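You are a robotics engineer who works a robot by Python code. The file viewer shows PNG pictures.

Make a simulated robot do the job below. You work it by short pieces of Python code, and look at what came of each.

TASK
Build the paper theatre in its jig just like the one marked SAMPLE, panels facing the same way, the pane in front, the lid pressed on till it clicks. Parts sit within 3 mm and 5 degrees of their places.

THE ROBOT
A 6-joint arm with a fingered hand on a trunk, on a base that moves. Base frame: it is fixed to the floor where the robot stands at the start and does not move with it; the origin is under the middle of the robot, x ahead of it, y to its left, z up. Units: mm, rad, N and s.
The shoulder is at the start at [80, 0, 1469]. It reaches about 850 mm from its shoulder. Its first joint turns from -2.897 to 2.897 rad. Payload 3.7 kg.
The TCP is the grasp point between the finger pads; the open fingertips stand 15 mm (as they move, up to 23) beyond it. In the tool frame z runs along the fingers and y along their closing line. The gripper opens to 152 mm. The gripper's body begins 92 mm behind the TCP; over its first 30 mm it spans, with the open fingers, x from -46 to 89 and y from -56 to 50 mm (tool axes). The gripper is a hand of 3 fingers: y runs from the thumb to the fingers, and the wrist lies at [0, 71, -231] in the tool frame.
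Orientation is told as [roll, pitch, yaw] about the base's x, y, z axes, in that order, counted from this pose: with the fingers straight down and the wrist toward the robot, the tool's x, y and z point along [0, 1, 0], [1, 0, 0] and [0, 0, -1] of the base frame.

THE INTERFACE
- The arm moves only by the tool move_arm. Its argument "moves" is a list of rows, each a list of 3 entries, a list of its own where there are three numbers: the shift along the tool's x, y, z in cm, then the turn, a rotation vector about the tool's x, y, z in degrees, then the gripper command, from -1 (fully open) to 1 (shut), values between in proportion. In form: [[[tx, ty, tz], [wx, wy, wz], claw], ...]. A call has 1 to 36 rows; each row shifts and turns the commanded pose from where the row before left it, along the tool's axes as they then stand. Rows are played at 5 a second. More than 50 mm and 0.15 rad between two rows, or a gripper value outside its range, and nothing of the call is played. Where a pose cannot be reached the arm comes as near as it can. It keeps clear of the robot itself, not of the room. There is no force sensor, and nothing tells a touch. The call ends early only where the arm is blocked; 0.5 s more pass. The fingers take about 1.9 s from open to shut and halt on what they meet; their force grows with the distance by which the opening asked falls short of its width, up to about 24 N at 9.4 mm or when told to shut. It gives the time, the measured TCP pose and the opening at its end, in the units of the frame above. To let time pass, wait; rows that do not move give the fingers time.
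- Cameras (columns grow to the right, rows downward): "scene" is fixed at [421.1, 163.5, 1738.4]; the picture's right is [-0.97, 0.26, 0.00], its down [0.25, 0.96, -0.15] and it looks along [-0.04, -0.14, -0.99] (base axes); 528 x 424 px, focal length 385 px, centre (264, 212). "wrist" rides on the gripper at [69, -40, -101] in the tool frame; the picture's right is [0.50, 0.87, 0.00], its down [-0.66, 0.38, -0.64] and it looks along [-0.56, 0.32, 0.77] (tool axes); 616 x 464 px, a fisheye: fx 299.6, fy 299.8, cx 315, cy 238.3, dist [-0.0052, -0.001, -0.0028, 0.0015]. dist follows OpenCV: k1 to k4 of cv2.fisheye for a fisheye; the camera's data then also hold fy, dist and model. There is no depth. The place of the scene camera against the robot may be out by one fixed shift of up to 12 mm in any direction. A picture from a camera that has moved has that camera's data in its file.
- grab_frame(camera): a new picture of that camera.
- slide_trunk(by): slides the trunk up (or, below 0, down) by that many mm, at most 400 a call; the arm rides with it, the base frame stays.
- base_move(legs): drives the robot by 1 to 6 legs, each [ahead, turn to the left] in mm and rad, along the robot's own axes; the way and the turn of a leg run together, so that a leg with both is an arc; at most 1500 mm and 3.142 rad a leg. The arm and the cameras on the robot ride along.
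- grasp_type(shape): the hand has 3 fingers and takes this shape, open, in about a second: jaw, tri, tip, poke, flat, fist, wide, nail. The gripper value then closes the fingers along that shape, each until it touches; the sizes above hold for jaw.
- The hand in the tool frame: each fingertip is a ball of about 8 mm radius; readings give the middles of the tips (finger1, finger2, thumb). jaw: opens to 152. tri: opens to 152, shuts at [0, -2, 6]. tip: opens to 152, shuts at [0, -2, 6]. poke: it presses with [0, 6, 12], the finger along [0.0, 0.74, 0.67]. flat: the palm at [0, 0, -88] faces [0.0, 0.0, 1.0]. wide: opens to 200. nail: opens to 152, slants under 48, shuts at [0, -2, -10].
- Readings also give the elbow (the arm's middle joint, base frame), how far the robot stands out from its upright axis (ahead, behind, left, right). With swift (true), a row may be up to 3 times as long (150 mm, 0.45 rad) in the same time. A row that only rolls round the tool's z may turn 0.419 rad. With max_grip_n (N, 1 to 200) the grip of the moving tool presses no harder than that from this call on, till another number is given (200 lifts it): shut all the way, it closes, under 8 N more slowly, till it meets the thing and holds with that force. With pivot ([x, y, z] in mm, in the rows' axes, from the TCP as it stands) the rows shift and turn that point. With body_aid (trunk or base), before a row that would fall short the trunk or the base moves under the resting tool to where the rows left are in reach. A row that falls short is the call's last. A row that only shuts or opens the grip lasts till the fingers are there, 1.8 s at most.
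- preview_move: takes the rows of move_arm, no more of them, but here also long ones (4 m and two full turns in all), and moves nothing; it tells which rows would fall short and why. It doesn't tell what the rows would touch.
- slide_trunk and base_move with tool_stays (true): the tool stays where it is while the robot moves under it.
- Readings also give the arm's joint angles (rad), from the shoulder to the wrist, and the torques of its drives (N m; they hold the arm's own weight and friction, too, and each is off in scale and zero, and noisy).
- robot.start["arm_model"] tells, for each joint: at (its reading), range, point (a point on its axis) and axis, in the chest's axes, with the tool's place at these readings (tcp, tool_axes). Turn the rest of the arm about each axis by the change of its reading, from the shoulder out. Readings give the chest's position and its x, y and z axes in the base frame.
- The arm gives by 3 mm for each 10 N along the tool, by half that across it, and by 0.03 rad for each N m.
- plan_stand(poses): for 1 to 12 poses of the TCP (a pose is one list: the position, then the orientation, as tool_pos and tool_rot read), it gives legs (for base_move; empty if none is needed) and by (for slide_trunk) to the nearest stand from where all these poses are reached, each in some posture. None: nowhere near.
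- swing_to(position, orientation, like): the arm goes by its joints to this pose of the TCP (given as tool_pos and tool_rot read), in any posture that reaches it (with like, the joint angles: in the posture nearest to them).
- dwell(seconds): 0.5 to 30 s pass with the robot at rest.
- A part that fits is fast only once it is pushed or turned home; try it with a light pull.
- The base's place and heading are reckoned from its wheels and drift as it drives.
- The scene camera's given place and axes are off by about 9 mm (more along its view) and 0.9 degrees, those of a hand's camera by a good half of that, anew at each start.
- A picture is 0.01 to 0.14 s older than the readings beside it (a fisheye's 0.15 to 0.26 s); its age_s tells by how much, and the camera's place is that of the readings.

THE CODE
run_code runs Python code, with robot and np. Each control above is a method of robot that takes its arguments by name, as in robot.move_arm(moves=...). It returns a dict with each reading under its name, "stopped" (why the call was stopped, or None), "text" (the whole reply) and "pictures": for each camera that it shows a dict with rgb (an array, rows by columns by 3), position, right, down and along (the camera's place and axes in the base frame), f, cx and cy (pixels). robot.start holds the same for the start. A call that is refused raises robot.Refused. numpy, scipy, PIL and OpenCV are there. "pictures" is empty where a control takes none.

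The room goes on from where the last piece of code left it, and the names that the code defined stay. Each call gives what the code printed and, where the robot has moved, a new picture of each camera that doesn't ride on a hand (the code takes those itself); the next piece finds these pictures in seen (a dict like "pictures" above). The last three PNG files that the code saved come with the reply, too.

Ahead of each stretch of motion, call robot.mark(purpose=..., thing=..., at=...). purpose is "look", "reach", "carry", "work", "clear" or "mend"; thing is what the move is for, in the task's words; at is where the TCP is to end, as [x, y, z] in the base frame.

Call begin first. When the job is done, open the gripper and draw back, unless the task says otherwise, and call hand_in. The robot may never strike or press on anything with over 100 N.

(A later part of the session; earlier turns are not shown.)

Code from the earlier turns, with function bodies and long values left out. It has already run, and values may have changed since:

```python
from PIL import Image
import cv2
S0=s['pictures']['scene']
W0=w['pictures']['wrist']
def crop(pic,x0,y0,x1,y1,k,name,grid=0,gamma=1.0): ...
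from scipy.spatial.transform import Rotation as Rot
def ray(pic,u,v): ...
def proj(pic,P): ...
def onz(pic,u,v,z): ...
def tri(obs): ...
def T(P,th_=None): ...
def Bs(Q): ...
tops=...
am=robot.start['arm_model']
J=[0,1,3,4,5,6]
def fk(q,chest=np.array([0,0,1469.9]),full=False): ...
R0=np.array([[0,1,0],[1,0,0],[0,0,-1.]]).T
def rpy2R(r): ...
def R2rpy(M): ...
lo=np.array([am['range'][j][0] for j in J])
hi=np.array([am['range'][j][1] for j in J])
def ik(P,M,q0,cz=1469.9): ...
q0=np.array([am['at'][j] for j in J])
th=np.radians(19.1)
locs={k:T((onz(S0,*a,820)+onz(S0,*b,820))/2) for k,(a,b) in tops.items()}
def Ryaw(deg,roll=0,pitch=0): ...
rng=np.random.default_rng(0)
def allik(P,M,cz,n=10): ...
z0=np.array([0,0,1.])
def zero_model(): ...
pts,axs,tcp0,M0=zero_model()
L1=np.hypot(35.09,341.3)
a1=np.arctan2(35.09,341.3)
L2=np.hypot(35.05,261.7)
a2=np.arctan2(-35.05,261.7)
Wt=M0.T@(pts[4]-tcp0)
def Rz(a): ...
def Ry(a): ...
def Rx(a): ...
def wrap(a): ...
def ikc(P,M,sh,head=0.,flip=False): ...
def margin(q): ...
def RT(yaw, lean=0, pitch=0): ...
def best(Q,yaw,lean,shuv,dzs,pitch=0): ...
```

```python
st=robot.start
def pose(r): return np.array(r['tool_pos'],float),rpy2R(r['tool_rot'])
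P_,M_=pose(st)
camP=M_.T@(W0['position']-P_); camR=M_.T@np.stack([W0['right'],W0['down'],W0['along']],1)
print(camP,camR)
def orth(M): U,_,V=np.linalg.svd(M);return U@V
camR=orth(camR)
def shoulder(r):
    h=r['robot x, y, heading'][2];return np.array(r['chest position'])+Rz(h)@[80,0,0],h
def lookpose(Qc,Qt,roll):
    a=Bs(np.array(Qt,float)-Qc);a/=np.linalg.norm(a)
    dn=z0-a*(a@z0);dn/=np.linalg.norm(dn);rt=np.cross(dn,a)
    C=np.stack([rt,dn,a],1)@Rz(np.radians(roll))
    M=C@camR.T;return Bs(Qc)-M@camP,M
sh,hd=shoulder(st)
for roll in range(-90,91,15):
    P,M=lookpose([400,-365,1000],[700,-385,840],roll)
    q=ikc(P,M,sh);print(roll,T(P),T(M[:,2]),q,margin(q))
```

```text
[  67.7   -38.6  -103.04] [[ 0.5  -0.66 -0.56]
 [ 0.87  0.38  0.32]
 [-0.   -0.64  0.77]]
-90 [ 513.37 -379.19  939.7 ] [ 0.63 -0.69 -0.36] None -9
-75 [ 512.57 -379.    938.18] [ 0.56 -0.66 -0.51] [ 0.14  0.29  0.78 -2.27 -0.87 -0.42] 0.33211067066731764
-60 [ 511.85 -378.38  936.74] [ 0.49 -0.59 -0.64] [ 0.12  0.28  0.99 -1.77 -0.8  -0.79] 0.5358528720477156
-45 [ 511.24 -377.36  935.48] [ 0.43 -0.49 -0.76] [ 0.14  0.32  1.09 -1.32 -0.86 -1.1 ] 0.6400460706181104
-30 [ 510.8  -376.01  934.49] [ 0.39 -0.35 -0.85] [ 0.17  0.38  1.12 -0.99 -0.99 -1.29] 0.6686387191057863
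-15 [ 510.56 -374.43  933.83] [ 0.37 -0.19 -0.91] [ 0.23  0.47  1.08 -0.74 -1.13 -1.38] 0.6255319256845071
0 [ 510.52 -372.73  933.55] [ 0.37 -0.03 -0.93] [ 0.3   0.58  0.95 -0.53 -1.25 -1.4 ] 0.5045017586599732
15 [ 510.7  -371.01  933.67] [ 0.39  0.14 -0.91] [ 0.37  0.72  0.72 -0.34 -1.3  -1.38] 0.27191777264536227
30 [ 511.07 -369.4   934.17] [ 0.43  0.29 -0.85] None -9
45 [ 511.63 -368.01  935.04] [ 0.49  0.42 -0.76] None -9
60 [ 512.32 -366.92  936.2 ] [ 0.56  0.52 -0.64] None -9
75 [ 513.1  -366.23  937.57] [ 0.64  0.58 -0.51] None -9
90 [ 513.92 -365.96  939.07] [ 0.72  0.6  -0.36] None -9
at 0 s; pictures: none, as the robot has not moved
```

```python
from scipy.interpolate import CubicSpline, PchipInterpolator
from scipy.spatial.transform import RotationSpline, Slerp
cur=robot.start; grip=-1.0
PICS={'W0':dict(W0,P=pose(st)[0],M=pose(st)[1])}
def dense(wps,blend=0.35):
    # wps: list of (P,M); polyline with rounded corners -> dense samples
    n=len(wps);seg=[]
    for i in range(n-1):
        d=np.linalg.norm(wps[i+1][0]-wps[i][0]);a=Rot.from_matrix(wps[i][1].T@wps[i+1][1]).magnitude()
        seg.append(max(d,a*300,1e-3))
    def lerp(A,B,t): return (A[0]+(B[0]-A[0])*t,A[1]@Rot.from_rotvec(Rot.from_matrix(A[1].T@B[1]).as_rotvec()*t).as_matrix())
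    out=[wps[0]];prev=wps[0]
    for i in range(1,n):
        if i<n-1 and blend>0:
            r=blend*min(seg[i-1],seg[i])
            A=lerp(wps[i],wps[i-1],r/seg[i-1]);B=lerp(wps[i],wps[i+1],r/seg[i])
            out+=[lerp(prev,A,t) for t in np.linspace(0,1,21)[1:]]
            out+=[lerp(lerp(A,wps[i],t),lerp(wps[i],B,t),t) for t in np.linspace(0,1,13)[1:]];prev=B
        else:
            out+=[lerp(prev,wps[i],t) for t in np.linspace(0,1,21)[1:]];prev=wps[i]
    return out,lerp
def plan(wps,v=40,wmax=0.13,blend=0.35,ease=True,start=None):
    D,lerp=dense([start or pose(cur)]+list(wps),blend)
    c=np.array([max(np.linalg.norm(D[i+1][0]-D[i][0])/v,Rot.from_matrix(D[i][1].T@D[i+1][1]).magnitude()/wmax)+1e-9 for i in range(len(D)-1)])
    S=np.r_[0,np.cumsum(c)];L=S[-1]
    n=max(1,int(np.ceil(L)))
    if ease and L>1.5:
        n=int(np.ceil(L+1.0));wts=np.ones(n);wts[0]=wts[-1]=0.5
    else: wts=np.ones(n)
    ss=np.cumsum(wts)/wts.sum()*L;out=[D[0]]
    for x in ss:
        i=min(np.searchsorted(S,x,side='right')-1,len(D)-2);out.append(lerp(D[i],D[i+1],min(1,(x-S[i])/(S[i+1]-S[i]))))
    return out
def torows(path,g):
    rows=[];n=len(path)-1
    for i in range(n):
        (P,M),(P2,M2)=path[i],path[i+1]
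        gi=g[i] if np.ndim(g) else g
        rows.append([(M.T@(P2-P)/10).tolist(),np.degrees(Rot.from_matrix(M.T@M2).as_rotvec()).tolist(),float(gi)])
    return rows
def check(path,sh=None,hd=None,verbose=False):
    if sh is None: sh,hd=shoulder(cur)
    qs=[ikc(P,M,sh,hd) for P,M in path];ms=[margin(q) for q in qs]
    jump=max([np.abs(a-b).max() for a,b in zip(qs[:-1],qs[1:]) if a is not None and b is not None]+[0])
    if verbose:
        for (P,M),q,m in zip(path,qs,ms): print(T(P).round(0),q,round(m,2))
    print('rows',len(path)-1,'min margin %.2f'%min(ms),'max joint step %.2f'%jump,'end q',qs[-1])
    return min(ms),jump
def show(r):
    P,M=pose(r);print('t',r['time_s'],'stopped',r['stopped'],'TCP(table)',T(P),'axes y',T(M[:,1]).round(3),'z',T(M[:,2]).round(3),'w',r['width'],'q',r['joint angles'],'chest',r['chest position'])
def run(path,g=None,**kw):
    global cur,grip
    if g is None: g=grip
    rows=torows(path,g)
    for i in range(0,len(rows),36):
        cur=robot.move_arm(moves=rows[i:i+36],**kw)
        if cur['stopped']: break
    grip=rows[-1][2];show(cur)
    print('   err to aim',T(pose(cur)[0]-path[-1][0]),np.degrees(Rot.from_matrix(pose(cur)[1]@path[-1][1].T).as_rotvec()))
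    return cur
def snap(name):
    p_=robot.grab_frame(camera='wrist')['pictures']['wrist'];P,M=pose(cur)
    PICS[name]=dict(p_,P=P,M=M,tips=np.array(cur['fingertips']),q=cur['joint angles'],chest=cur['chest position']);return PICS[name]
PL,ML=lookpose([400,-368,1000],[700,-385,840],-20)
P_,M_=pose(cur)
Mm=M_@Rot.from_rotvec(Rot.from_matrix(M_.T@ML).as_rotvec()*0.35).as_matrix()
path=plan([(Bs([325,-150,915]),Mm),(PL,ML)],blend=0.6)
check(path,verbose=True)
print(robot.preview_move(moves=torows(path,-1))['text'])
```

```text
[ 313. -100.  798.] [-0.03  0.13  1.16  0.02 -1.98  0.03] 0.03
[ 315. -105.  810.] [-0.04  0.11  1.23 -0.03 -2.03 -0.02] -0.02
[ 317. -116.  836.] [-0.06  0.08  1.37 -0.14 -2.12 -0.13] -0.11
[ 321. -128.  861.] [-0.07  0.07  1.49 -0.25 -2.18 -0.27] -0.17
[ 327. -143.  882.] [-0.08  0.06  1.57 -0.37 -2.2  -0.42] -0.19
[ 338. -160.  898.] [-0.07  0.07  1.62 -0.49 -2.18 -0.58] -0.18
[ 352. -180.  910.] [-0.06  0.09  1.63 -0.59 -2.13 -0.73] -0.12
[ 369. -203.  918.] [-0.04  0.12  1.62 -0.66 -2.04 -0.85] -0.03
[ 390. -229.  922.] [-0.01  0.16  1.57 -0.71 -1.92 -0.96] 0.09
[ 412. -256.  924.] [ 0.03  0.2   1.51 -0.75 -1.78 -1.05] 0.22
[ 434. -283.  926.] [ 0.07  0.25  1.44 -0.77 -1.64 -1.13] 0.37
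[ 456. -310.  928.] [ 0.11  0.29  1.36 -0.79 -1.49 -1.21] 0.52
[ 478. -337.  931.] [ 0.15  0.35  1.27 -0.8  -1.33 -1.28] 0.68
[ 500. -363.  933.] [ 0.19  0.41  1.16 -0.81 -1.16 -1.34] 0.71
[ 511. -377.  934.] [ 0.21  0.44  1.1  -0.81 -1.08 -1.37] 0.65
rows 14 min margin -0.19 max joint step 0.17 end q [ 0.21  0.44  1.1  -0.81 -1.08 -1.37]
would fall short: row 1, 2, 3, 4, 5 (row 1: joint 5 at its end (1 is at the shoulder); short by 8.0 mm and 0.035 rad; another posture of the arm reaches the last pose; with body_aid the robot looks for a place from which the rows are in reach)
fingertips at the last pose, as now bent (base frame): [[546.0, -149.0, 893.0], [677.0, -149.0, 957.0], [606.0, -274.0, 937.0]]
at 0 s; pictures: scene
```

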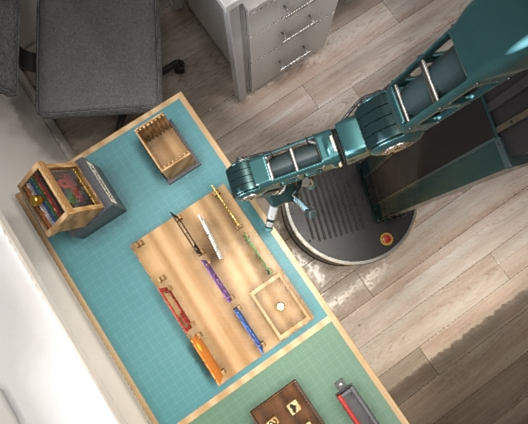

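```python
def fkc(q,sh=None,hd=None):
    if sh is None: sh,hd=shoulder(cur)
    R1=Rz(hd-q[0]);Ra=R1@Ry(-q[1]);Rb=R1@Ry(-(q[1]+q[2]))
    Wp=sh+Ra@[35.09,0,-341.3]+Rb@[-35.05,0,-261.7]
    M=Rb@Rz(-q[3])@Ry(-q[4])@Rz(-q[5])@M0
    return Wp-M@Wt,orth(M)
def qof(r): return np.array(r['joint angles'])[J]
print(fkc(qof(cur))[0],pose(cur)[0])
qL=ikc(PL,ML,*shoulder(cur))
qa=qof(cur)
wps=[fkc(np.array([-0.01,0.0,1.36,-0.15,-1.88,-0.2])),fkc(np.array([0.08,0.1,1.42,-0.5,-1.55,-0.8])),(PL,ML)]
path=plan(wps,blend=0.5)
check(path)
tipsO=np.array([[73,42,6],[-73,42,6],[0,-84,6.]])
for P,M in path: print(T(P).round(0),T(P+tipsO@M.T).round(0).tolist())
print(robot.preview_move(moves=torows(path,-1))['text'])
```

```text
[329.33   6.58 799.47] [328.7   8.3 797.5]
rows 14 min margin 0.03 max joint step 0.12 end q [ 0.21  0.44  1.1  -0.81 -1.08 -1.37]
[ 313. -100.  798.] [[377.0, -44.0, 792.0], [329.0, -182.0, 792.0], [234.0, -72.0, 791.0]]
[ 312. -105.  798.] [[373.0, -47.0, 793.0], [333.0, -187.0, 795.0], [232.0, -82.0, 789.0]]
[ 312. -117.  800.] [[367.0, -53.0, 797.0], [340.0, -197.0, 801.0], [230.0, -103.0, 785.0]]
[ 319. -132.  806.] [[367.0, -63.0, 803.0], [356.0, -208.0, 812.0], [238.0, -128.0, 786.0]]
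[ 336. -151.  816.] [[376.0, -76.0, 811.0], [381.0, -221.0, 826.0], [256.0, -156.0, 792.0]]
[ 355. -170.  826.] [[387.0, -92.0, 819.0], [408.0, -234.0, 842.0], [277.0, -186.0, 800.0]]
[ 375. -190.  837.] [[397.0, -109.0, 827.0], [433.0, -247.0, 857.0], [299.0, -216.0, 809.0]]
[ 394. -211.  848.] [[407.0, -129.0, 834.0], [458.0, -260.0, 872.0], [323.0, -247.0, 821.0]]
[ 413. -234.  860.] [[416.0, -152.0, 842.0], [482.0, -274.0, 888.0], [346.0, -279.0, 835.0]]
[ 431. -259.  873.] [[425.0, -178.0, 850.0], [505.0, -288.0, 902.0], [371.0, -313.0, 851.0]]
[ 449. -284.  886.] [[434.0, -206.0, 858.0], [526.0, -304.0, 916.0], [395.0, -346.0, 869.0]]
[ 467. -311.  900.] [[443.0, -237.0, 867.0], [546.0, -320.0, 928.0], [419.0, -379.0, 888.0]]
[ 484. -337.  914.] [[452.0, -268.0, 877.0], [565.0, -336.0, 940.0], [444.0, -411.0, 907.0]]
[ 502. -364.  927.] [[461.0, -301.0, 887.0], [582.0, -352.0, 951.0], [469.0, -441.0, 927.0]]
[ 511. -377.  934.] [[466.0, -318.0, 893.0], [590.0, -361.0, 957.0], [482.0, -456.0, 937.0]]
every row is in reach
fingertips at the last pose, as now bent (base frame): [[546.0, -149.0, 893.0], [677.0, -149.0, 957.0], [606.0, -274.0, 937.0]]
at 0 s; pictures: scene
```

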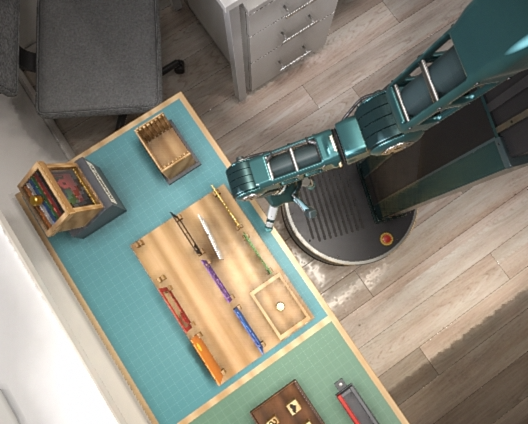

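```python
wps=[(Bs([335,-130,900]),RT(-2,0,-27)),(Bs([420,-250,940]),RT(28,5,-27)),(PL,ML)]
path=plan(wps,blend=0.5)
check(path,verbose=True)
for P,M in path: print(T(P).round(0),T(P+tipsO@M.T).round(0).tolist())
```

```text
[ 313. -100.  798.] [-0.03  0.13  1.16  0.02 -1.98  0.03] 0.03
[ 316. -103.  809.] [-0.02  0.08  1.28 -0.   -2.   -0.02] 0.0
[ 321. -110.  831.] [-0.    0.    1.48 -0.04 -2.02 -0.11] -0.02
[ 325. -117.  854.] [ 0.03 -0.06  1.64 -0.07 -2.02 -0.22] -0.01
[ 333. -128.  876.] [ 0.06 -0.1   1.76 -0.1  -2.   -0.34] 0.01
[ 345. -145.  895.] [ 0.1  -0.1   1.83 -0.15 -1.97 -0.48] 0.04
[ 361. -167.  910.] [ 0.13 -0.06  1.85 -0.22 -1.94 -0.63] 0.07
[ 379. -192.  921.] [ 0.15 -0.01  1.82 -0.29 -1.9  -0.76] 0.11
[ 397. -217.  928.] [ 0.16  0.06  1.77 -0.36 -1.84 -0.88] 0.16
[ 414. -241.  933.] [ 0.17  0.11  1.7  -0.43 -1.77 -0.99] 0.23
[ 430. -264.  937.] [ 0.18  0.17  1.63 -0.49 -1.69 -1.08] 0.32
[ 446. -286.  938.] [ 0.18  0.22  1.55 -0.54 -1.6  -1.16] 0.41
[ 460. -306.  937.] [ 0.19  0.27  1.46 -0.6  -1.49 -1.22] 0.51
[ 475. -326.  936.] [ 0.19  0.31  1.37 -0.65 -1.38 -1.28] 0.62
[ 489. -347.  935.] [ 0.2   0.36  1.27 -0.71 -1.27 -1.32] 0.74
[ 503. -367.  934.] [ 0.21  0.42  1.16 -0.77 -1.14 -1.36] 0.71
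[ 511. -377.  934.] [ 0.21  0.44  1.1  -0.81 -1.08 -1.37] 0.65
rows 16 min margin -0.02 max joint step 0.20 end q [ 0.21  0.44  1.1  -0.81 -1.08 -1.37]
[ 313. -100.  798.] [[377.0, -44.0, 792.0], [329.0, -182.0, 792.0], [234.0, -72.0, 791.0]]
[ 316. -103.  809.] [[378.0, -46.0, 806.0], [334.0, -185.0, 804.0], [236.0, -78.0, 798.0]]
[ 321. -110.  831.] [[379.0, -49.0, 834.0], [345.0, -191.0, 831.0], [241.0, -90.0, 813.0]]
[ 325. -117.  854.] [[379.0, -52.0, 861.0], [355.0, -196.0, 857.0], [247.0, -103.0, 827.0]]
[ 333. -128.  876.] [[381.0, -58.0, 886.0], [368.0, -204.0, 884.0], [257.0, -120.0, 841.0]]
[ 345. -145.  895.] [[386.0, -71.0, 905.0], [387.0, -217.0, 909.0], [271.0, -146.0, 856.0]]
[ 361. -167.  910.] [[393.0, -89.0, 917.0], [409.0, -234.0, 929.0], [289.0, -178.0, 868.0]]
[ 379. -192.  921.] [[403.0, -111.0, 922.0], [433.0, -252.0, 944.0], [309.0, -214.0, 880.0]]
[ 397. -217.  928.] [[413.0, -134.0, 924.0], [457.0, -270.0, 955.0], [329.0, -249.0, 889.0]]
[ 414. -241.  933.] [[421.0, -158.0, 923.0], [479.0, -286.0, 963.0], [349.0, -282.0, 898.0]]
[ 430. -264.  937.] [[429.0, -181.0, 921.0], [500.0, -300.0, 968.0], [369.0, -313.0, 906.0]]
[ 446. -286.  938.] [[436.0, -205.0, 916.0], [519.0, -312.0, 969.0], [389.0, -343.0, 912.0]]
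[ 460. -306.  937.] [[442.0, -228.0, 910.0], [537.0, -323.0, 968.0], [409.0, -370.0, 917.0]]
[ 475. -326.  936.] [[449.0, -253.0, 904.0], [553.0, -334.0, 966.0], [429.0, -396.0, 923.0]]
[ 489. -347.  935.] [[455.0, -278.0, 899.0], [569.0, -344.0, 963.0], [450.0, -421.0, 928.0]]
[ 503. -367.  934.] [[462.0, -305.0, 895.0], [583.0, -355.0, 959.0], [471.0, -445.0, 934.0]]
[ 511. -377.  934.] [[466.0, -318.0, 893.0], [590.0, -361.0, 957.0], [482.0, -456.0, 937.0]]
at 0 s; pictures: none, as the robot has not moved
```

```python
wps=[(Bs([335,-130,900]),RT(-2,0,-33)),(Bs([420,-250,940]),RT(28,5,-29)),(PL,ML)]
path=plan(wps,blend=0.5)
m,j=check(path)
if m>0.01:
    robot.mark(purpose='look',thing='the SAMPLE theatre and the jig',at=PL.tolist())
    run(path,-1)
    p1=snap('L1')
    crop(p1,0,0,616,464,2,'a.png')
```

```text
rows 16 min margin 0.01 max joint step 0.20 end q [ 0.21  0.44  1.1  -0.81 -1.08 -1.37]
at 0 s; pictures: none, as the robot has not moved
```

```python
wps=[(Bs([338,-130,895]),RT(-4,0,-35)),(Bs([420,-250,940]),RT(28,5,-30)),(PL,ML)]
path=plan(wps,blend=0.5)
m,j=check(path)
tx=robot.preview_move(moves=torows(path,-1))['text'];print(tx)
if tx.startswith('every'):
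    robot.mark(purpose='look',thing='the SAMPLE theatre and the jig',at=PL.tolist())
    run(path,-1)
    p1=snap('L1')
    crop(p1,0,0,616,464,2,'a.png')
```

```text
rows 17 min margin 0.02 max joint step 0.19 end q [ 0.21  0.44  1.1  -0.81 -1.08 -1.37]
every row is in reach
fingertips at the last pose, as now bent (base frame): [[546.0, -149.0, 893.0], [677.0, -149.0, 957.0], [606.0, -274.0, 937.0]]
t 3.9 stopped None TCP(table) [ 510.75 -378.25  933.7 ] axes y [ 0.36  0.93 -0.09] z [ 0.38 -0.24 -0.9 ] w 151.8 q [0.22, 0.447, 0.0, 1.096, -0.803, -1.079, -1.377] chest [0.1, -0.4, 1469.9]
   err to aim [ 0.06 -1.37 -0.28] [0.21 0.16 0.03]
at 4 s; pictures: scene, a.png
```

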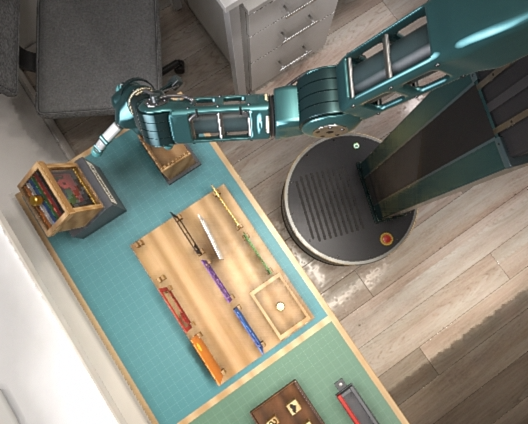

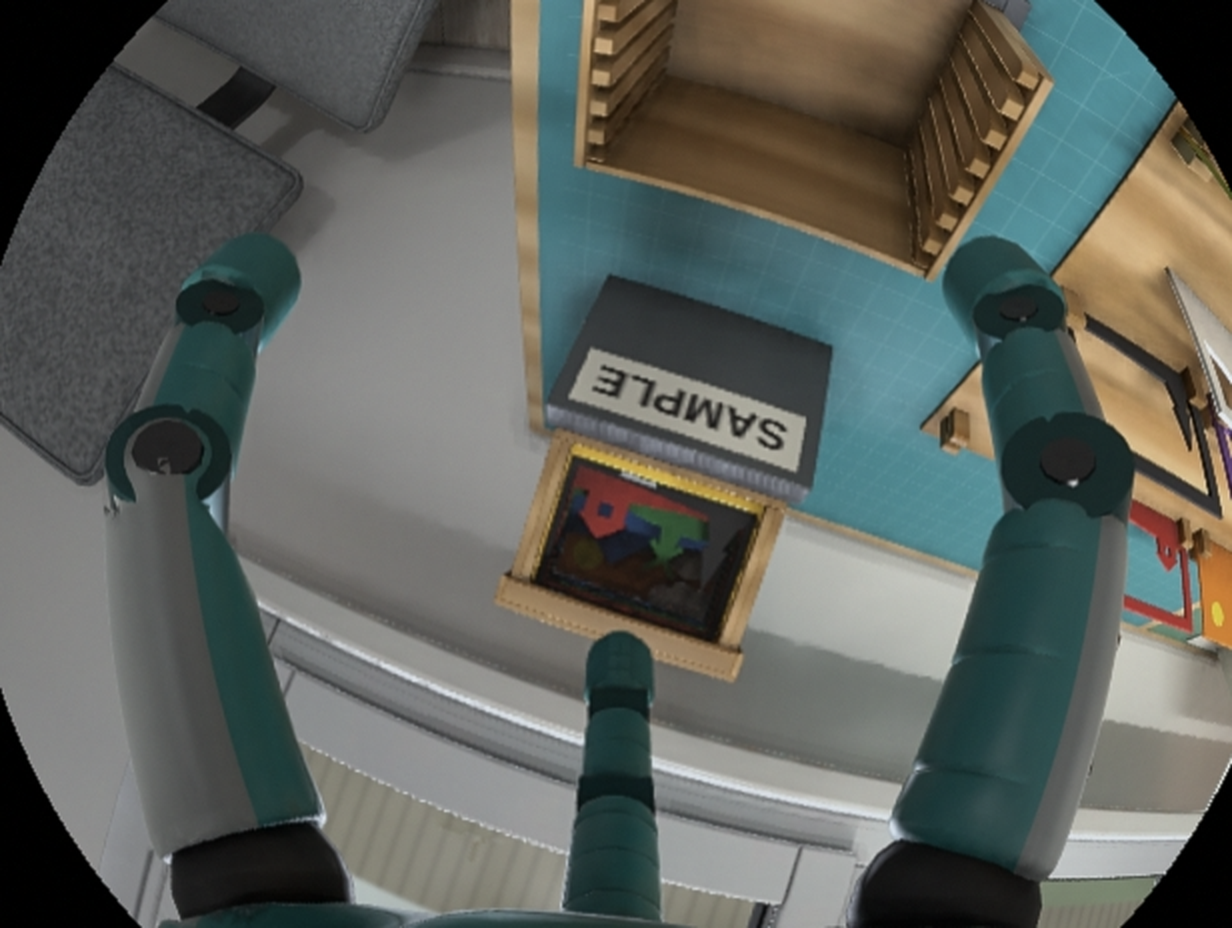

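```python
ims=[robot.grab_frame(camera='wrist')['pictures']['wrist']['rgb'].astype(float) for _ in range(6)]
print([np.abs(i-ims[0]).mean().round(2) for i in ims])
avg=np.mean(ims,0);p1['rgb']=avg.round().astype(np.uint8)
def rectify(pic,Qt,fov,size,name=None,gamma=1.0,up=z0,gain=1.0,img=None):
    a=Bs(Qt)-pic['position'];a/=np.linalg.norm(a);dn=-(up-a*(a@up));dn/=np.linalg.norm(dn);rt=np.cross(dn,a)
    w_,h_=size;f=w_/2/np.tan(np.radians(fov/2))
    X,Y=np.meshgrid(np.arange(w_)-w_/2,np.arange(h_)-h_/2)
    D=X[...,None]*rt+Y[...,None]*dn+f*a
    uv=proj(pic,pic['position']+D.reshape(-1,3)).reshape(h_,w_,2).astype(np.float32)
    o=cv2.remap((pic['rgb'] if img is None else img).astype(np.float32),uv[...,0],uv[...,1],cv2.INTER_CUBIC)
    o=(255*np.clip(gain*o/255,0,1)**gamma).astype(np.uint8)
    if name: Image.fromarray(o).save(name)
    return o
rectify(p1,[690,-395,845],32,(1200,1000),'a.png',0.55,img=avg,gain=1.6)
rectify(p1,[580,-90,770],50,(1200,900),'b.png',0.8,img=avg)
crop(p1,275,0,540,150,5,'c.png',10)
```

```text
[np.float64(0.0), np.float64(11.36), np.float64(5.18), np.float64(7.26), np.float64(7.53), np.float64(9.71)]
at 4 s; pictures: a.png, b.png, c.png
```

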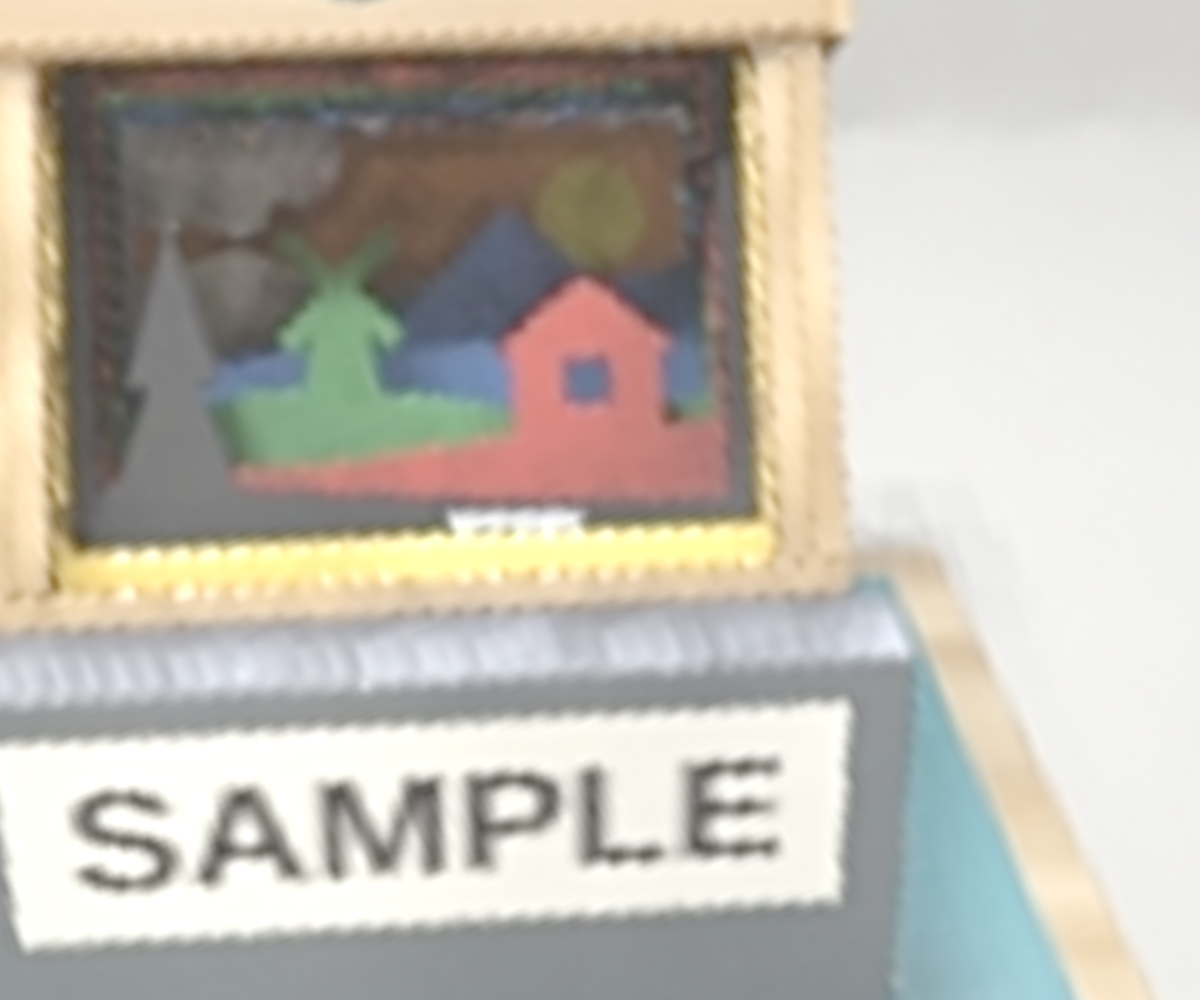

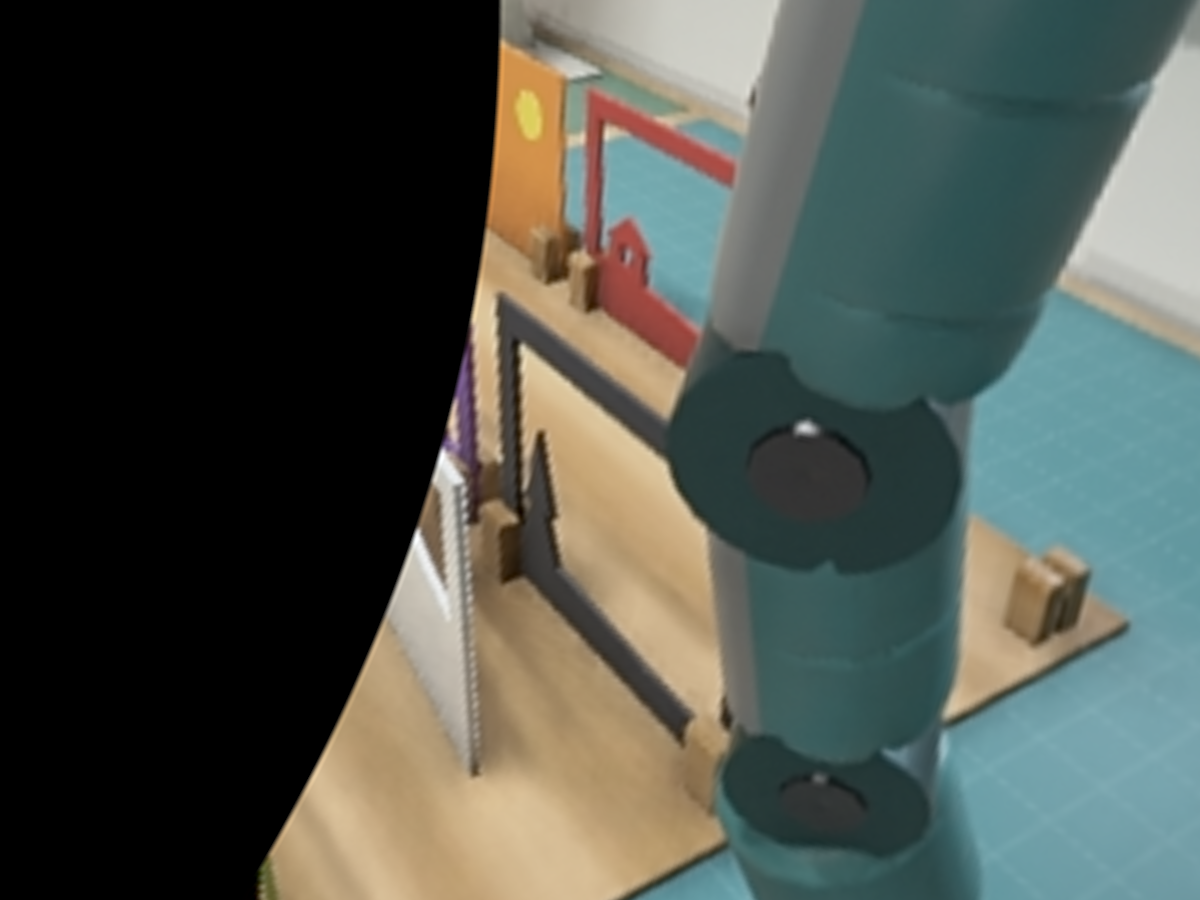

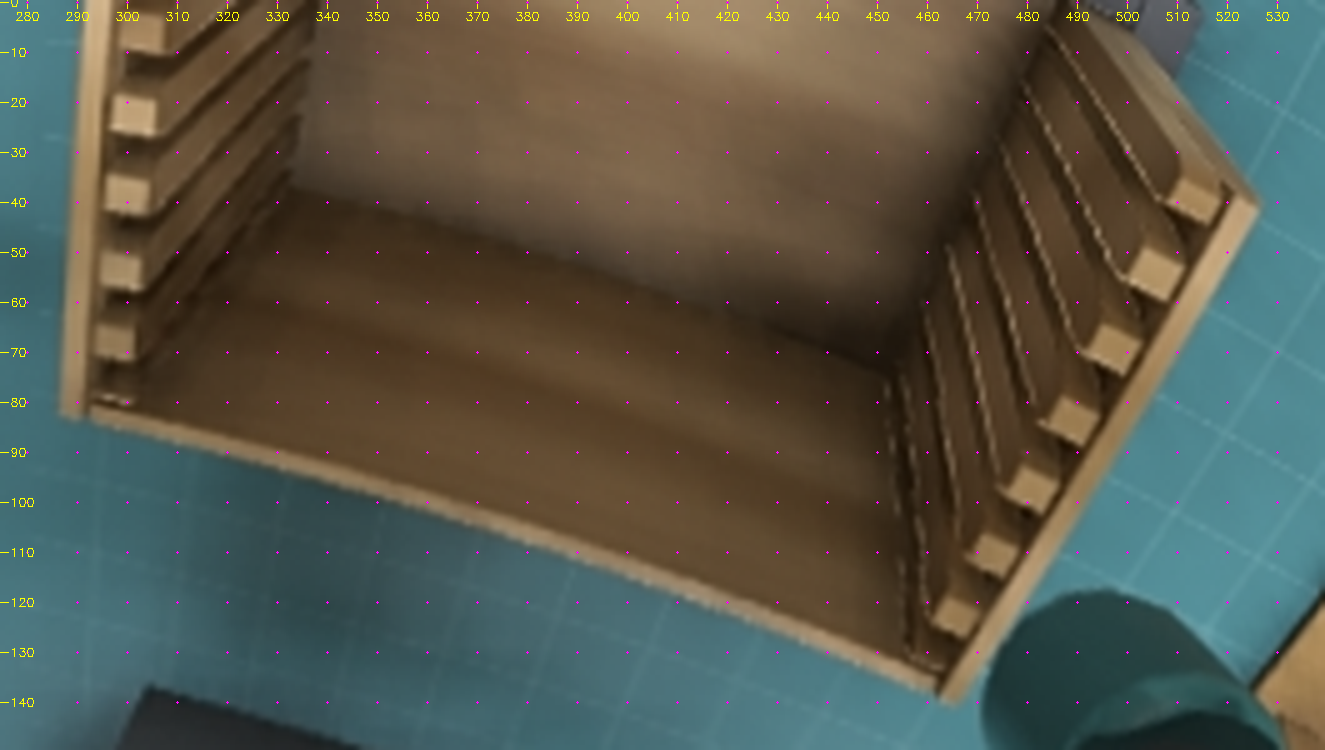

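```python
def mm(Q,yaw,lean,sh,dzs): 
    qs=[ikc(Bs(Q+[0,0,dz]),RT(yaw,lean),sh,th) for dz in dzs]
    return min(margin(q) for q in qs),qs[0]
res=[]
for su in (150,200,250,300):
  for sv in (-100,-50,0,50,100,150,200):
    row=[]
    for lean in (0,10,20,30):
        b=max((min(mm(locs[k],0,lean,Bs([su,sv,cz]),(0,50,100))[0] for k in ('jigF','jigB')),cz) for cz in range(1200,1481,20))
        row.append('%5.2f/%d'%b)
    print(su,sv,row)
```

```text
150 -100 ['-0.44/1360', '-0.36/1380', '-0.26/1400', '-0.20/1400']
150 -50 ['-0.47/1300', '-0.34/1340', '-0.25/1360', '-0.14/1380']
150 0 ['-0.48/1220', '-0.35/1280', '-0.22/1320', '-0.12/1340']
150 50 ['-9.00/1480', '-9.00/1480', '-0.21/1260', '-0.12/1280']
150 100 ['-9.00/1480', '-9.00/1480', '-9.00/1480', '-0.10/1220']
150 150 ['-9.00/1480', '-9.00/1480', '-9.00/1480', '-9.00/1480']
150 200 ['-9.00/1480', '-9.00/1480', '-9.00/1480', '-9.00/1480']
200 -100 ['-0.31/1420', '-0.21/1440', '-0.11/1460', '-0.11/1460']
200 -50 ['-0.31/1380', '-0.22/1400', '-0.11/1420', '-0.05/1420']
200 0 ['-0.33/1320', '-0.21/1360', '-0.10/1380', ' 0.01/1400']
200 50 ['-0.38/1220', '-0.21/1300', '-0.08/1340', ' 0.00/1360']
200 100 ['-9.00/1480', '-9.00/1480', '-0.11/1260', ' 0.02/1300']
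200 150 ['-9.00/1480', '-9.00/1480', '-9.00/1480', '-0.01/1220']
200 200 ['-9.00/1480', '-9.00/1480', '-9.00/1480', '-9.00/1480']
250 -100 ['-0.20/1460', '-0.09/1480', '-0.05/1480', '-0.00/1480']
250 -50 ['-0.21/1420', '-0.05/1460', '-0.00/1460', ' 0.05/1460']
250 0 ['-0.21/1380', '-0.07/1420', '-0.00/1420', ' 0.10/1440']
250 50 ['-0.26/1300', '-0.10/1360', ' 0.01/1380', ' 0.12/1400']
250 100 ['-9.00/1480', '-0.14/1280', '-0.01/1320', ' 0.11/1340']
250 150 ['-9.00/1480', '-9.00/1480', '-0.03/1240', ' 0.11/1280']
250 200 ['-9.00/1480', '-9.00/1480', '-9.00/1480', '-0.02/1200']
300 -100 ['-0.13/1480', '-0.09/1480', '-0.04/1480', ' 0.01/1480']
300 -50 ['-0.09/1460', ' 0.01/1480', ' 0.06/1480', ' 0.11/1480']
300 0 ['-0.09/1420', '-0.00/1440', ' 0.10/1460', ' 0.16/1460']
300 50 ['-0.13/1360', ' 0.01/1400', ' 0.11/1420', ' 0.18/1440']
300 100 ['-0.17/1280', '-0.01/1340', ' 0.09/1380', ' 0.19/1380']
300 150 ['-9.00/1480', '-0.07/1240', ' 0.08/1300', ' 0.18/1320']
300 200 ['-9.00/1480', '-9.00/1480', ' 0.03/1200', ' 0.17/1240']
at 4 s; pictures: none, as the robot has not moved
```

```python
def ortho(pic,u0,u1,v0,v1,z,res,name=None,gamma=1.0,grid=50):
    # picture: up = +u, left = +v
    U,V=np.meshgrid(np.arange(u1,u0,-res),np.arange(v1,v0,-res),indexing='ij')
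    Pw=Bs(np.stack([U,V,np.full_like(U,z)],-1).reshape(-1,3).astype(float))
    uv=proj(pic,Pw).reshape(*U.shape,2).astype(np.float32)
    o=cv2.remap(pic['rgb'],uv[...,0],uv[...,1],cv2.INTER_CUBIC)
    o=(255*(o/255.)**gamma).astype(np.uint8)
    if grid:
        for u in range(int(np.ceil(u0/grid)*grid),int(u1)+1,grid):
            cv2.putText(o,str(u),(2,int((u1-u)/res)+4),cv2.FONT_HERSHEY_SIMPLEX,0.4,(255,255,0),1)
            for v in range(int(np.ceil(v0/grid)*grid),int(v1)+1,grid):
                cv2.circle(o,(int(round((v1-v)/res)),int(round((u1-u)/res))),1,(255,0,255),-1)
        for v in range(int(np.ceil(v0/grid)*grid),int(v1)+1,grid):
            cv2.putText(o,str(v),(int((v1-v)/res)-14,12),cv2.FONT_HERSHEY_SIMPLEX,0.4,(255,255,0),1)
    if name: Image.fromarray(o).save(name)
    return o
ortho(W0,-300.,800.,-800.,500.,0.,1.2,'a.png',0.8,100)
def bestcz(items,su,sv,czs=range(1160,1481,20)):
    b=(-9,0)
    for cz in czs:
        sh=Bs([su,sv,cz]);m=9
        for Q,yaw,lean,dzs,sgn in items:
            for dz in dzs:
                q=ikc(Bs(Q+[0,0,dz]),RT(yaw,lean),sh,th);mg=margin(q)
                if q is not None and sgn and q[5]*sgn<0: mg=-1
                m=min(m,mg)
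        if m>b[0]: b=(m,cz)
    return b
for su in (250,300,340):
  for sv in (-50,0,50,100,150):
    print(su,sv,'orange pick',['%5.2f/%d'%bestcz([(locs['orange'],180,l,(0,50),1)],su,sv) for l in (0,-10,-20,-30)],'jigB',['%5.2f/%d'%bestcz([(locs['jigB'],180,l,(0,100),1)],su,sv) for l in (0,-10,-20,-30)])
```

```text
250 -50 orange pick ['-1.00/1160', '-1.00/1160', '-1.00/1160', '-1.00/1160'] jigB [' 0.60/1460', ' 0.46/1440', ' 0.31/1400', ' 0.20/1360']
250 0 orange pick ['-1.00/1160', '-1.00/1160', '-1.00/1160', ' 0.02/1480'] jigB [' 0.51/1420', ' 0.38/1400', ' 0.23/1340', ' 0.11/1280']
250 50 orange pick ['-1.00/1160', '-1.00/1160', '-0.02/1480', ' 0.18/1480'] jigB [' 0.45/1380', ' 0.31/1340', ' 0.16/1260', ' 0.05/1160']
250 100 orange pick ['-1.00/1160', '-0.02/1480', ' 0.15/1480', ' 0.24/1460'] jigB [' 0.36/1300', ' 0.23/1240', '-9.00/0', '-9.00/0']
250 150 orange pick ['-0.00/1480', ' 0.16/1480', ' 0.31/1480', ' 0.30/1440'] jigB [' 0.30/1200', '-9.00/0', '-9.00/0', '-9.00/0']
300 -50 orange pick ['-1.00/1160', '-1.00/1160', '-1.00/1160', '-1.00/1160'] jigB [' 0.57/1480', ' 0.42/1460', ' 0.28/1440', ' 0.14/1380']
300 0 orange pick ['-1.00/1160', '-1.00/1160', '-1.00/1160', '-0.03/1480'] jigB [' 0.48/1440', ' 0.35/1420', ' 0.22/1380', ' 0.08/1320']
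300 50 orange pick ['-1.00/1160', '-1.00/1160', '-0.04/1480', ' 0.15/1480'] jigB [' 0.42/1400', ' 0.27/1360', ' 0.13/1300', ' 0.01/1220']
300 100 orange pick ['-1.00/1160', '-0.02/1480', ' 0.14/1480', ' 0.30/1480'] jigB [' 0.35/1340', ' 0.21/1280', ' 0.07/1180', '-9.00/0']
300 150 orange pick [' 0.01/1480', ' 0.17/1480', ' 0.31/1480', ' 0.43/1480'] jigB [' 0.28/1260', ' 0.06/1160', '-9.00/0', '-9.00/0']
340 -50 orange pick ['-1.00/1160', '-1.00/1160', '-1.00/1160', '-1.00/1160'] jigB [' 0.50/1480', ' 0.40/1480', ' 0.23/1440', ' 0.10/1400']
340 0 orange pick ['-1.00/1160', '-1.00/1160', '-1.00/1160', '-0.04/1480'] jigB [' 0.47/1460', ' 0.33/1440', ' 0.19/1400', ' 0.04/1340']
340 50 orange pick ['-1.00/1160', '-1.00/1160', '-0.04/1480', ' 0.15/1480'] jigB [' 0.41/1420', ' 0.25/1380', ' 0.10/1320', '-0.04/1240']
340 100 orange pick ['-1.00/1160', '-0.01/1480', ' 0.16/1480', ' 0.31/1480'] jigB [' 0.33/1360', ' 0.17/1320', ' 0.05/1220', '-9.00/0']
340 150 orange pick [' 0.03/1480', ' 0.20/1480', ' 0.34/1480', ' 0.44/1480'] jigB [' 0.27/1280', ' 0.12/1180', '-9.00/0', '-9.00/0']
at 4 s; pictures: a.png
```

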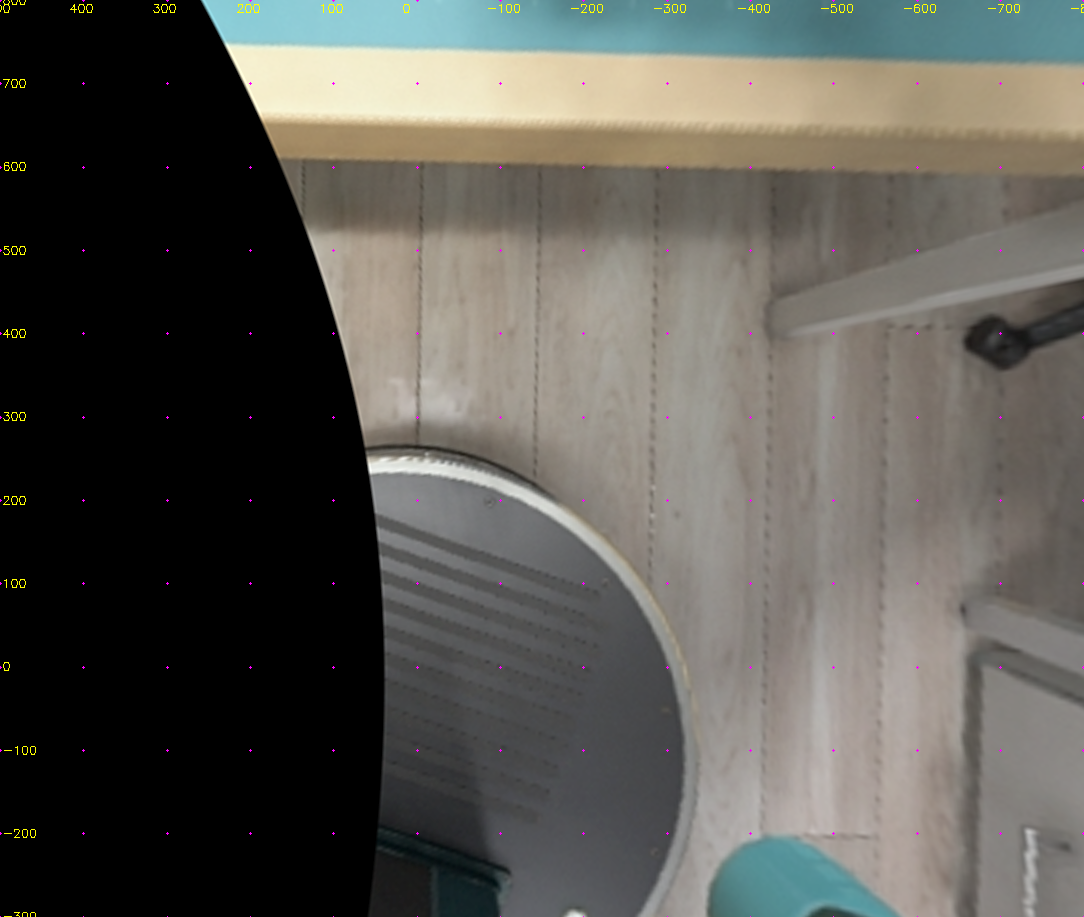

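```python
sh,hd=shoulder(cur)
for roll in (-45,-30,-15,0,15,30):
    P,M=lookpose([305,-10,1020],[500,0,775],roll)
    q=ikc(P,M,sh,hd);print(roll,T(P),T(M[:,2]),q,round(margin(q),2),T(P+tipsO@M.T).round(0).tolist())
P,M=lookpose([305,-10,1020],[500,0,775],-15)
fake=dict(W0,position=P+M@camP,right=M@camR[:,0],down=M@camR[:,1],along=M@camR[:,2])
for k in ['white','green','blue','orange','red','black','pane']:
    print(k,proj(fake,Bs(locs[k]+np.array([[0,-60,0],[0,60,0],[0,-60,-90],[0,60,-90]]))).round(0).tolist())
print(proj(fake,Bs(np.array([[500,350,0],[400,350,0],[500,150,0.]]))))
```

```text
-45 [382.1  -10.98 916.34] [ 0.14 -0.45 -0.88] [-0.94  0.08  1.45 -1.14 -1.92 -1.29] 0.08 [[306.0, 11.0, 886.0], [450.0, 35.0, 897.0], [393.0, -87.0, 950.0]]
-30 [381.16  -9.72 915.64] [ 0.06 -0.32 -0.95] [-0.82  0.11  1.5  -0.98 -2.01 -1.25] -0.0 [[312.0, 32.0, 891.0], [457.0, 25.0, 902.0], [376.0, -91.0, 936.0]]
-15 [380.49  -8.19 915.18] [-0.   -0.17 -0.99] [-0.7   0.14  1.54 -0.81 -2.09 -1.19] -0.08 [[321.0, 50.0, 899.0], [462.0, 12.0, 906.0], [358.0, -89.0, 923.0]]
0 [380.16  -6.5  914.98] [-0.03 -0.   -1.  ] [-0.58  0.16  1.57 -0.62 -2.15 -1.1 ] -0.15 [[334.0, 64.0, 910.0], [464.0, -2.0, 907.0], [342.0, -81.0, 910.0]]
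15 [380.17  -4.78 915.06] [-0.02  0.17 -0.99] [-0.44  0.17  1.58 -0.41 -2.2  -1.  ] -0.2 [[349.0, 73.0, 923.0], [463.0, -16.0, 906.0], [328.0, -69.0, 899.0]]
30 [380.54  -3.12 915.42] [ 0.02  0.32 -0.95] [-0.31  0.16  1.58 -0.19 -2.23 -0.88] -0.23 [[366.0, 77.0, 936.0], [460.0, -29.0, 902.0], [316.0, -52.0, 891.0]]
white [[142.0, 226.0], [242.0, 261.0], [182.0, 185.0], [268.0, 212.0]]
green [[226.0, 191.0], [363.0, 234.0], [259.0, 152.0], [365.0, 185.0]]
blue [[340.0, 320.0], [434.0, 343.0], [347.0, 265.0], [427.0, 289.0]]
orange [[314.0, 366.0], [392.0, 383.0], [323.0, 317.0], [392.0, 335.0]]
red [[219.0, 337.0], [301.0, 362.0], [239.0, 291.0], [312.0, 314.0]]
black [[121.0, 244.0], [206.0, 277.0], [158.0, 205.0], [234.0, 230.0]]
pane [[105.0, 157.0], [206.0, 185.0], [155.0, 126.0], [244.0, 147.0]]
[[446.7  134.21]
 [457.94 109.3 ]
 [394.58 112.99]]
at 4 s; pictures: none, as the robot has not moved
```

```python
P,M=lookpose([310,-30,1020],[520,-15,775],-40)
path=plan([(P,M)])
m,j=check(path)
print(min((Pp+tipsO@Mm.T)[:,2].min() for Pp,Mm in path))
if m>0.05:
    robot.mark(purpose='look',thing='the panels in the rack',at=P.tolist())
    run(path,-1)
    p2=snap('L2')
    crop(p2,0,0,616,464,2,'a.png')
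    rectify(p2,[520,-10,775],85,(1400,1000),'b.png',0.9)
```

```text
rows 11 min margin 0.13 max joint step 0.13 end q [-0.85  0.06  1.52 -1.11 -1.88 -1.3 ]
886.9710838273963
t 6.6 stopped None TCP(table) [393.6  -27.72 919.2 ] axes y [-0.05  0.91 -0.42] z [ 0.16 -0.41 -0.9 ] w 151.8 q [-0.846, 0.065, 0.0, 1.51, -1.119, -1.885, -1.295] chest [-0.0, -0.4, 1469.9]
   err to aim [3.06 1.07 0.21] [-0.36 -0.28 -0.2 ]
at 7 s; pictures: scene, a.png, b.png
```

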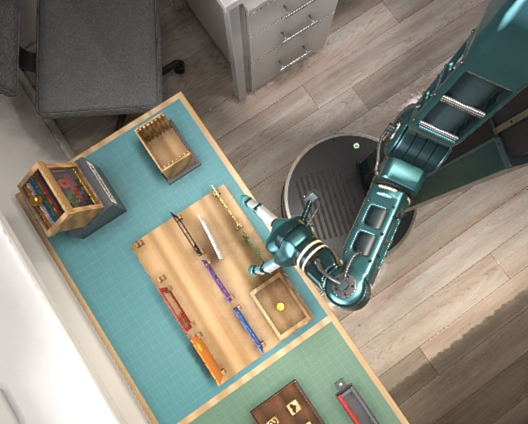

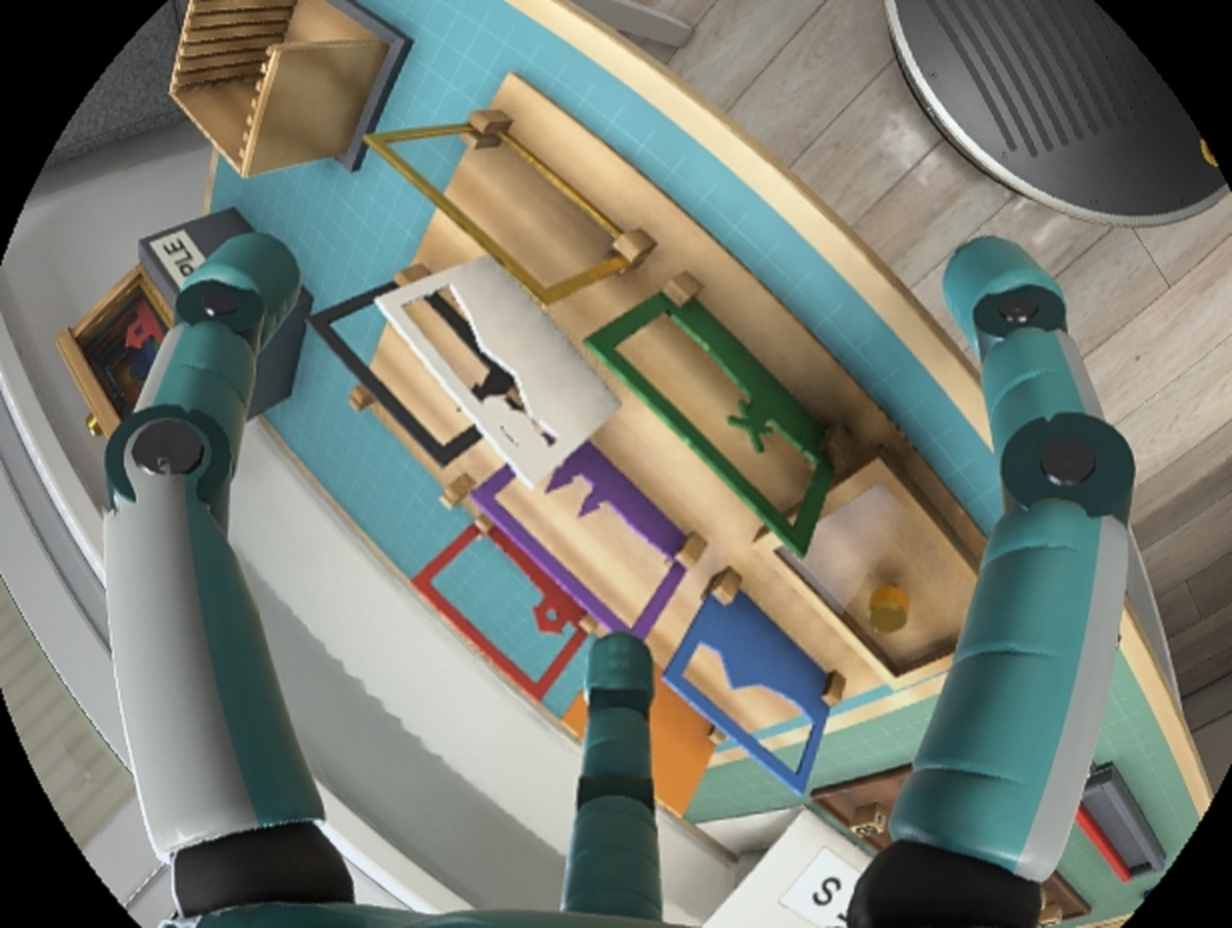

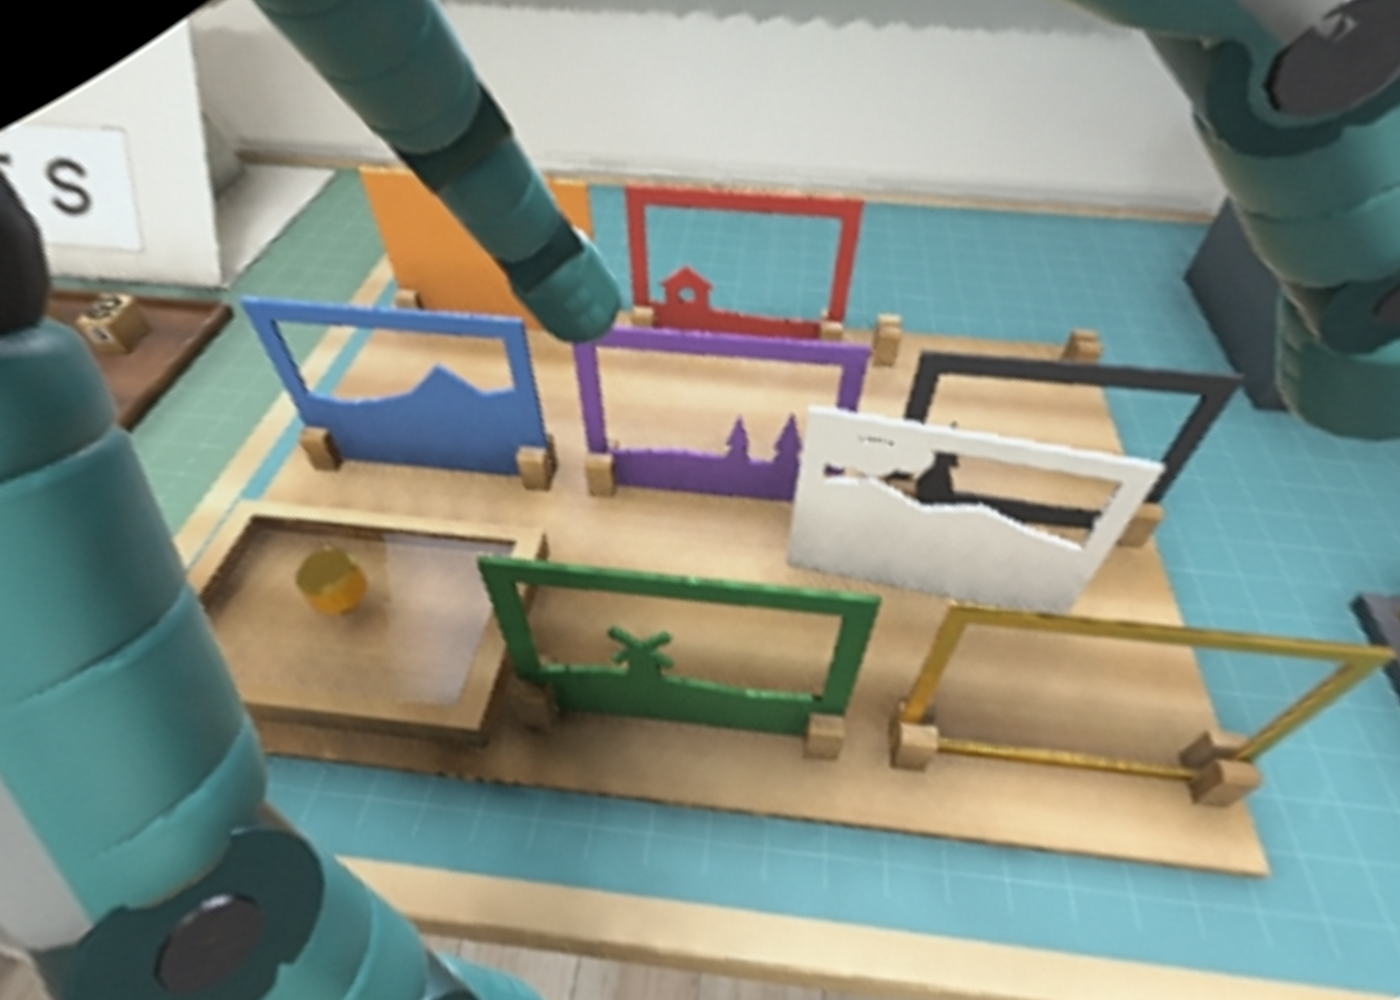

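```python
for k,p_ in PICS.items():
    print(k,p_['M'].T@(p_['position']-p_['P']),np.degrees(Rot.from_matrix(orth(p_['M'].T@np.stack([p_['right'],p_['down'],p_['along']],1))@camR.T).as_rotvec()))
def avgsnap(name,n=5):
    p_=snap(name);ims=[p_['rgb'].astype(float)]+[robot.grab_frame(camera='wrist')['pictures']['wrist']['rgb'].astype(float) for _ in range(n-1)]
    p_['rgb']=np.mean(ims,0).round().astype(np.uint8);return p_
p2=avgsnap('L2')
crop(p2,75,0,275,110,7,'a.png',10)
crop(p2,140,110,340,290,7,'b.png',10)
crop(p2,280,220,500,420,6,'c.png',10)
```

```text
W0 [  67.7   -38.6  -103.04] [0. 0. 0.]
L1 [  68.72  -39.69 -101.28] [ 0.    0.02 -0.15]
L2 [  69.37  -40.81 -101.21] [-0.01 -0.03 -0.16]
at 7 s; pictures: a.png, b.png, c.png
```

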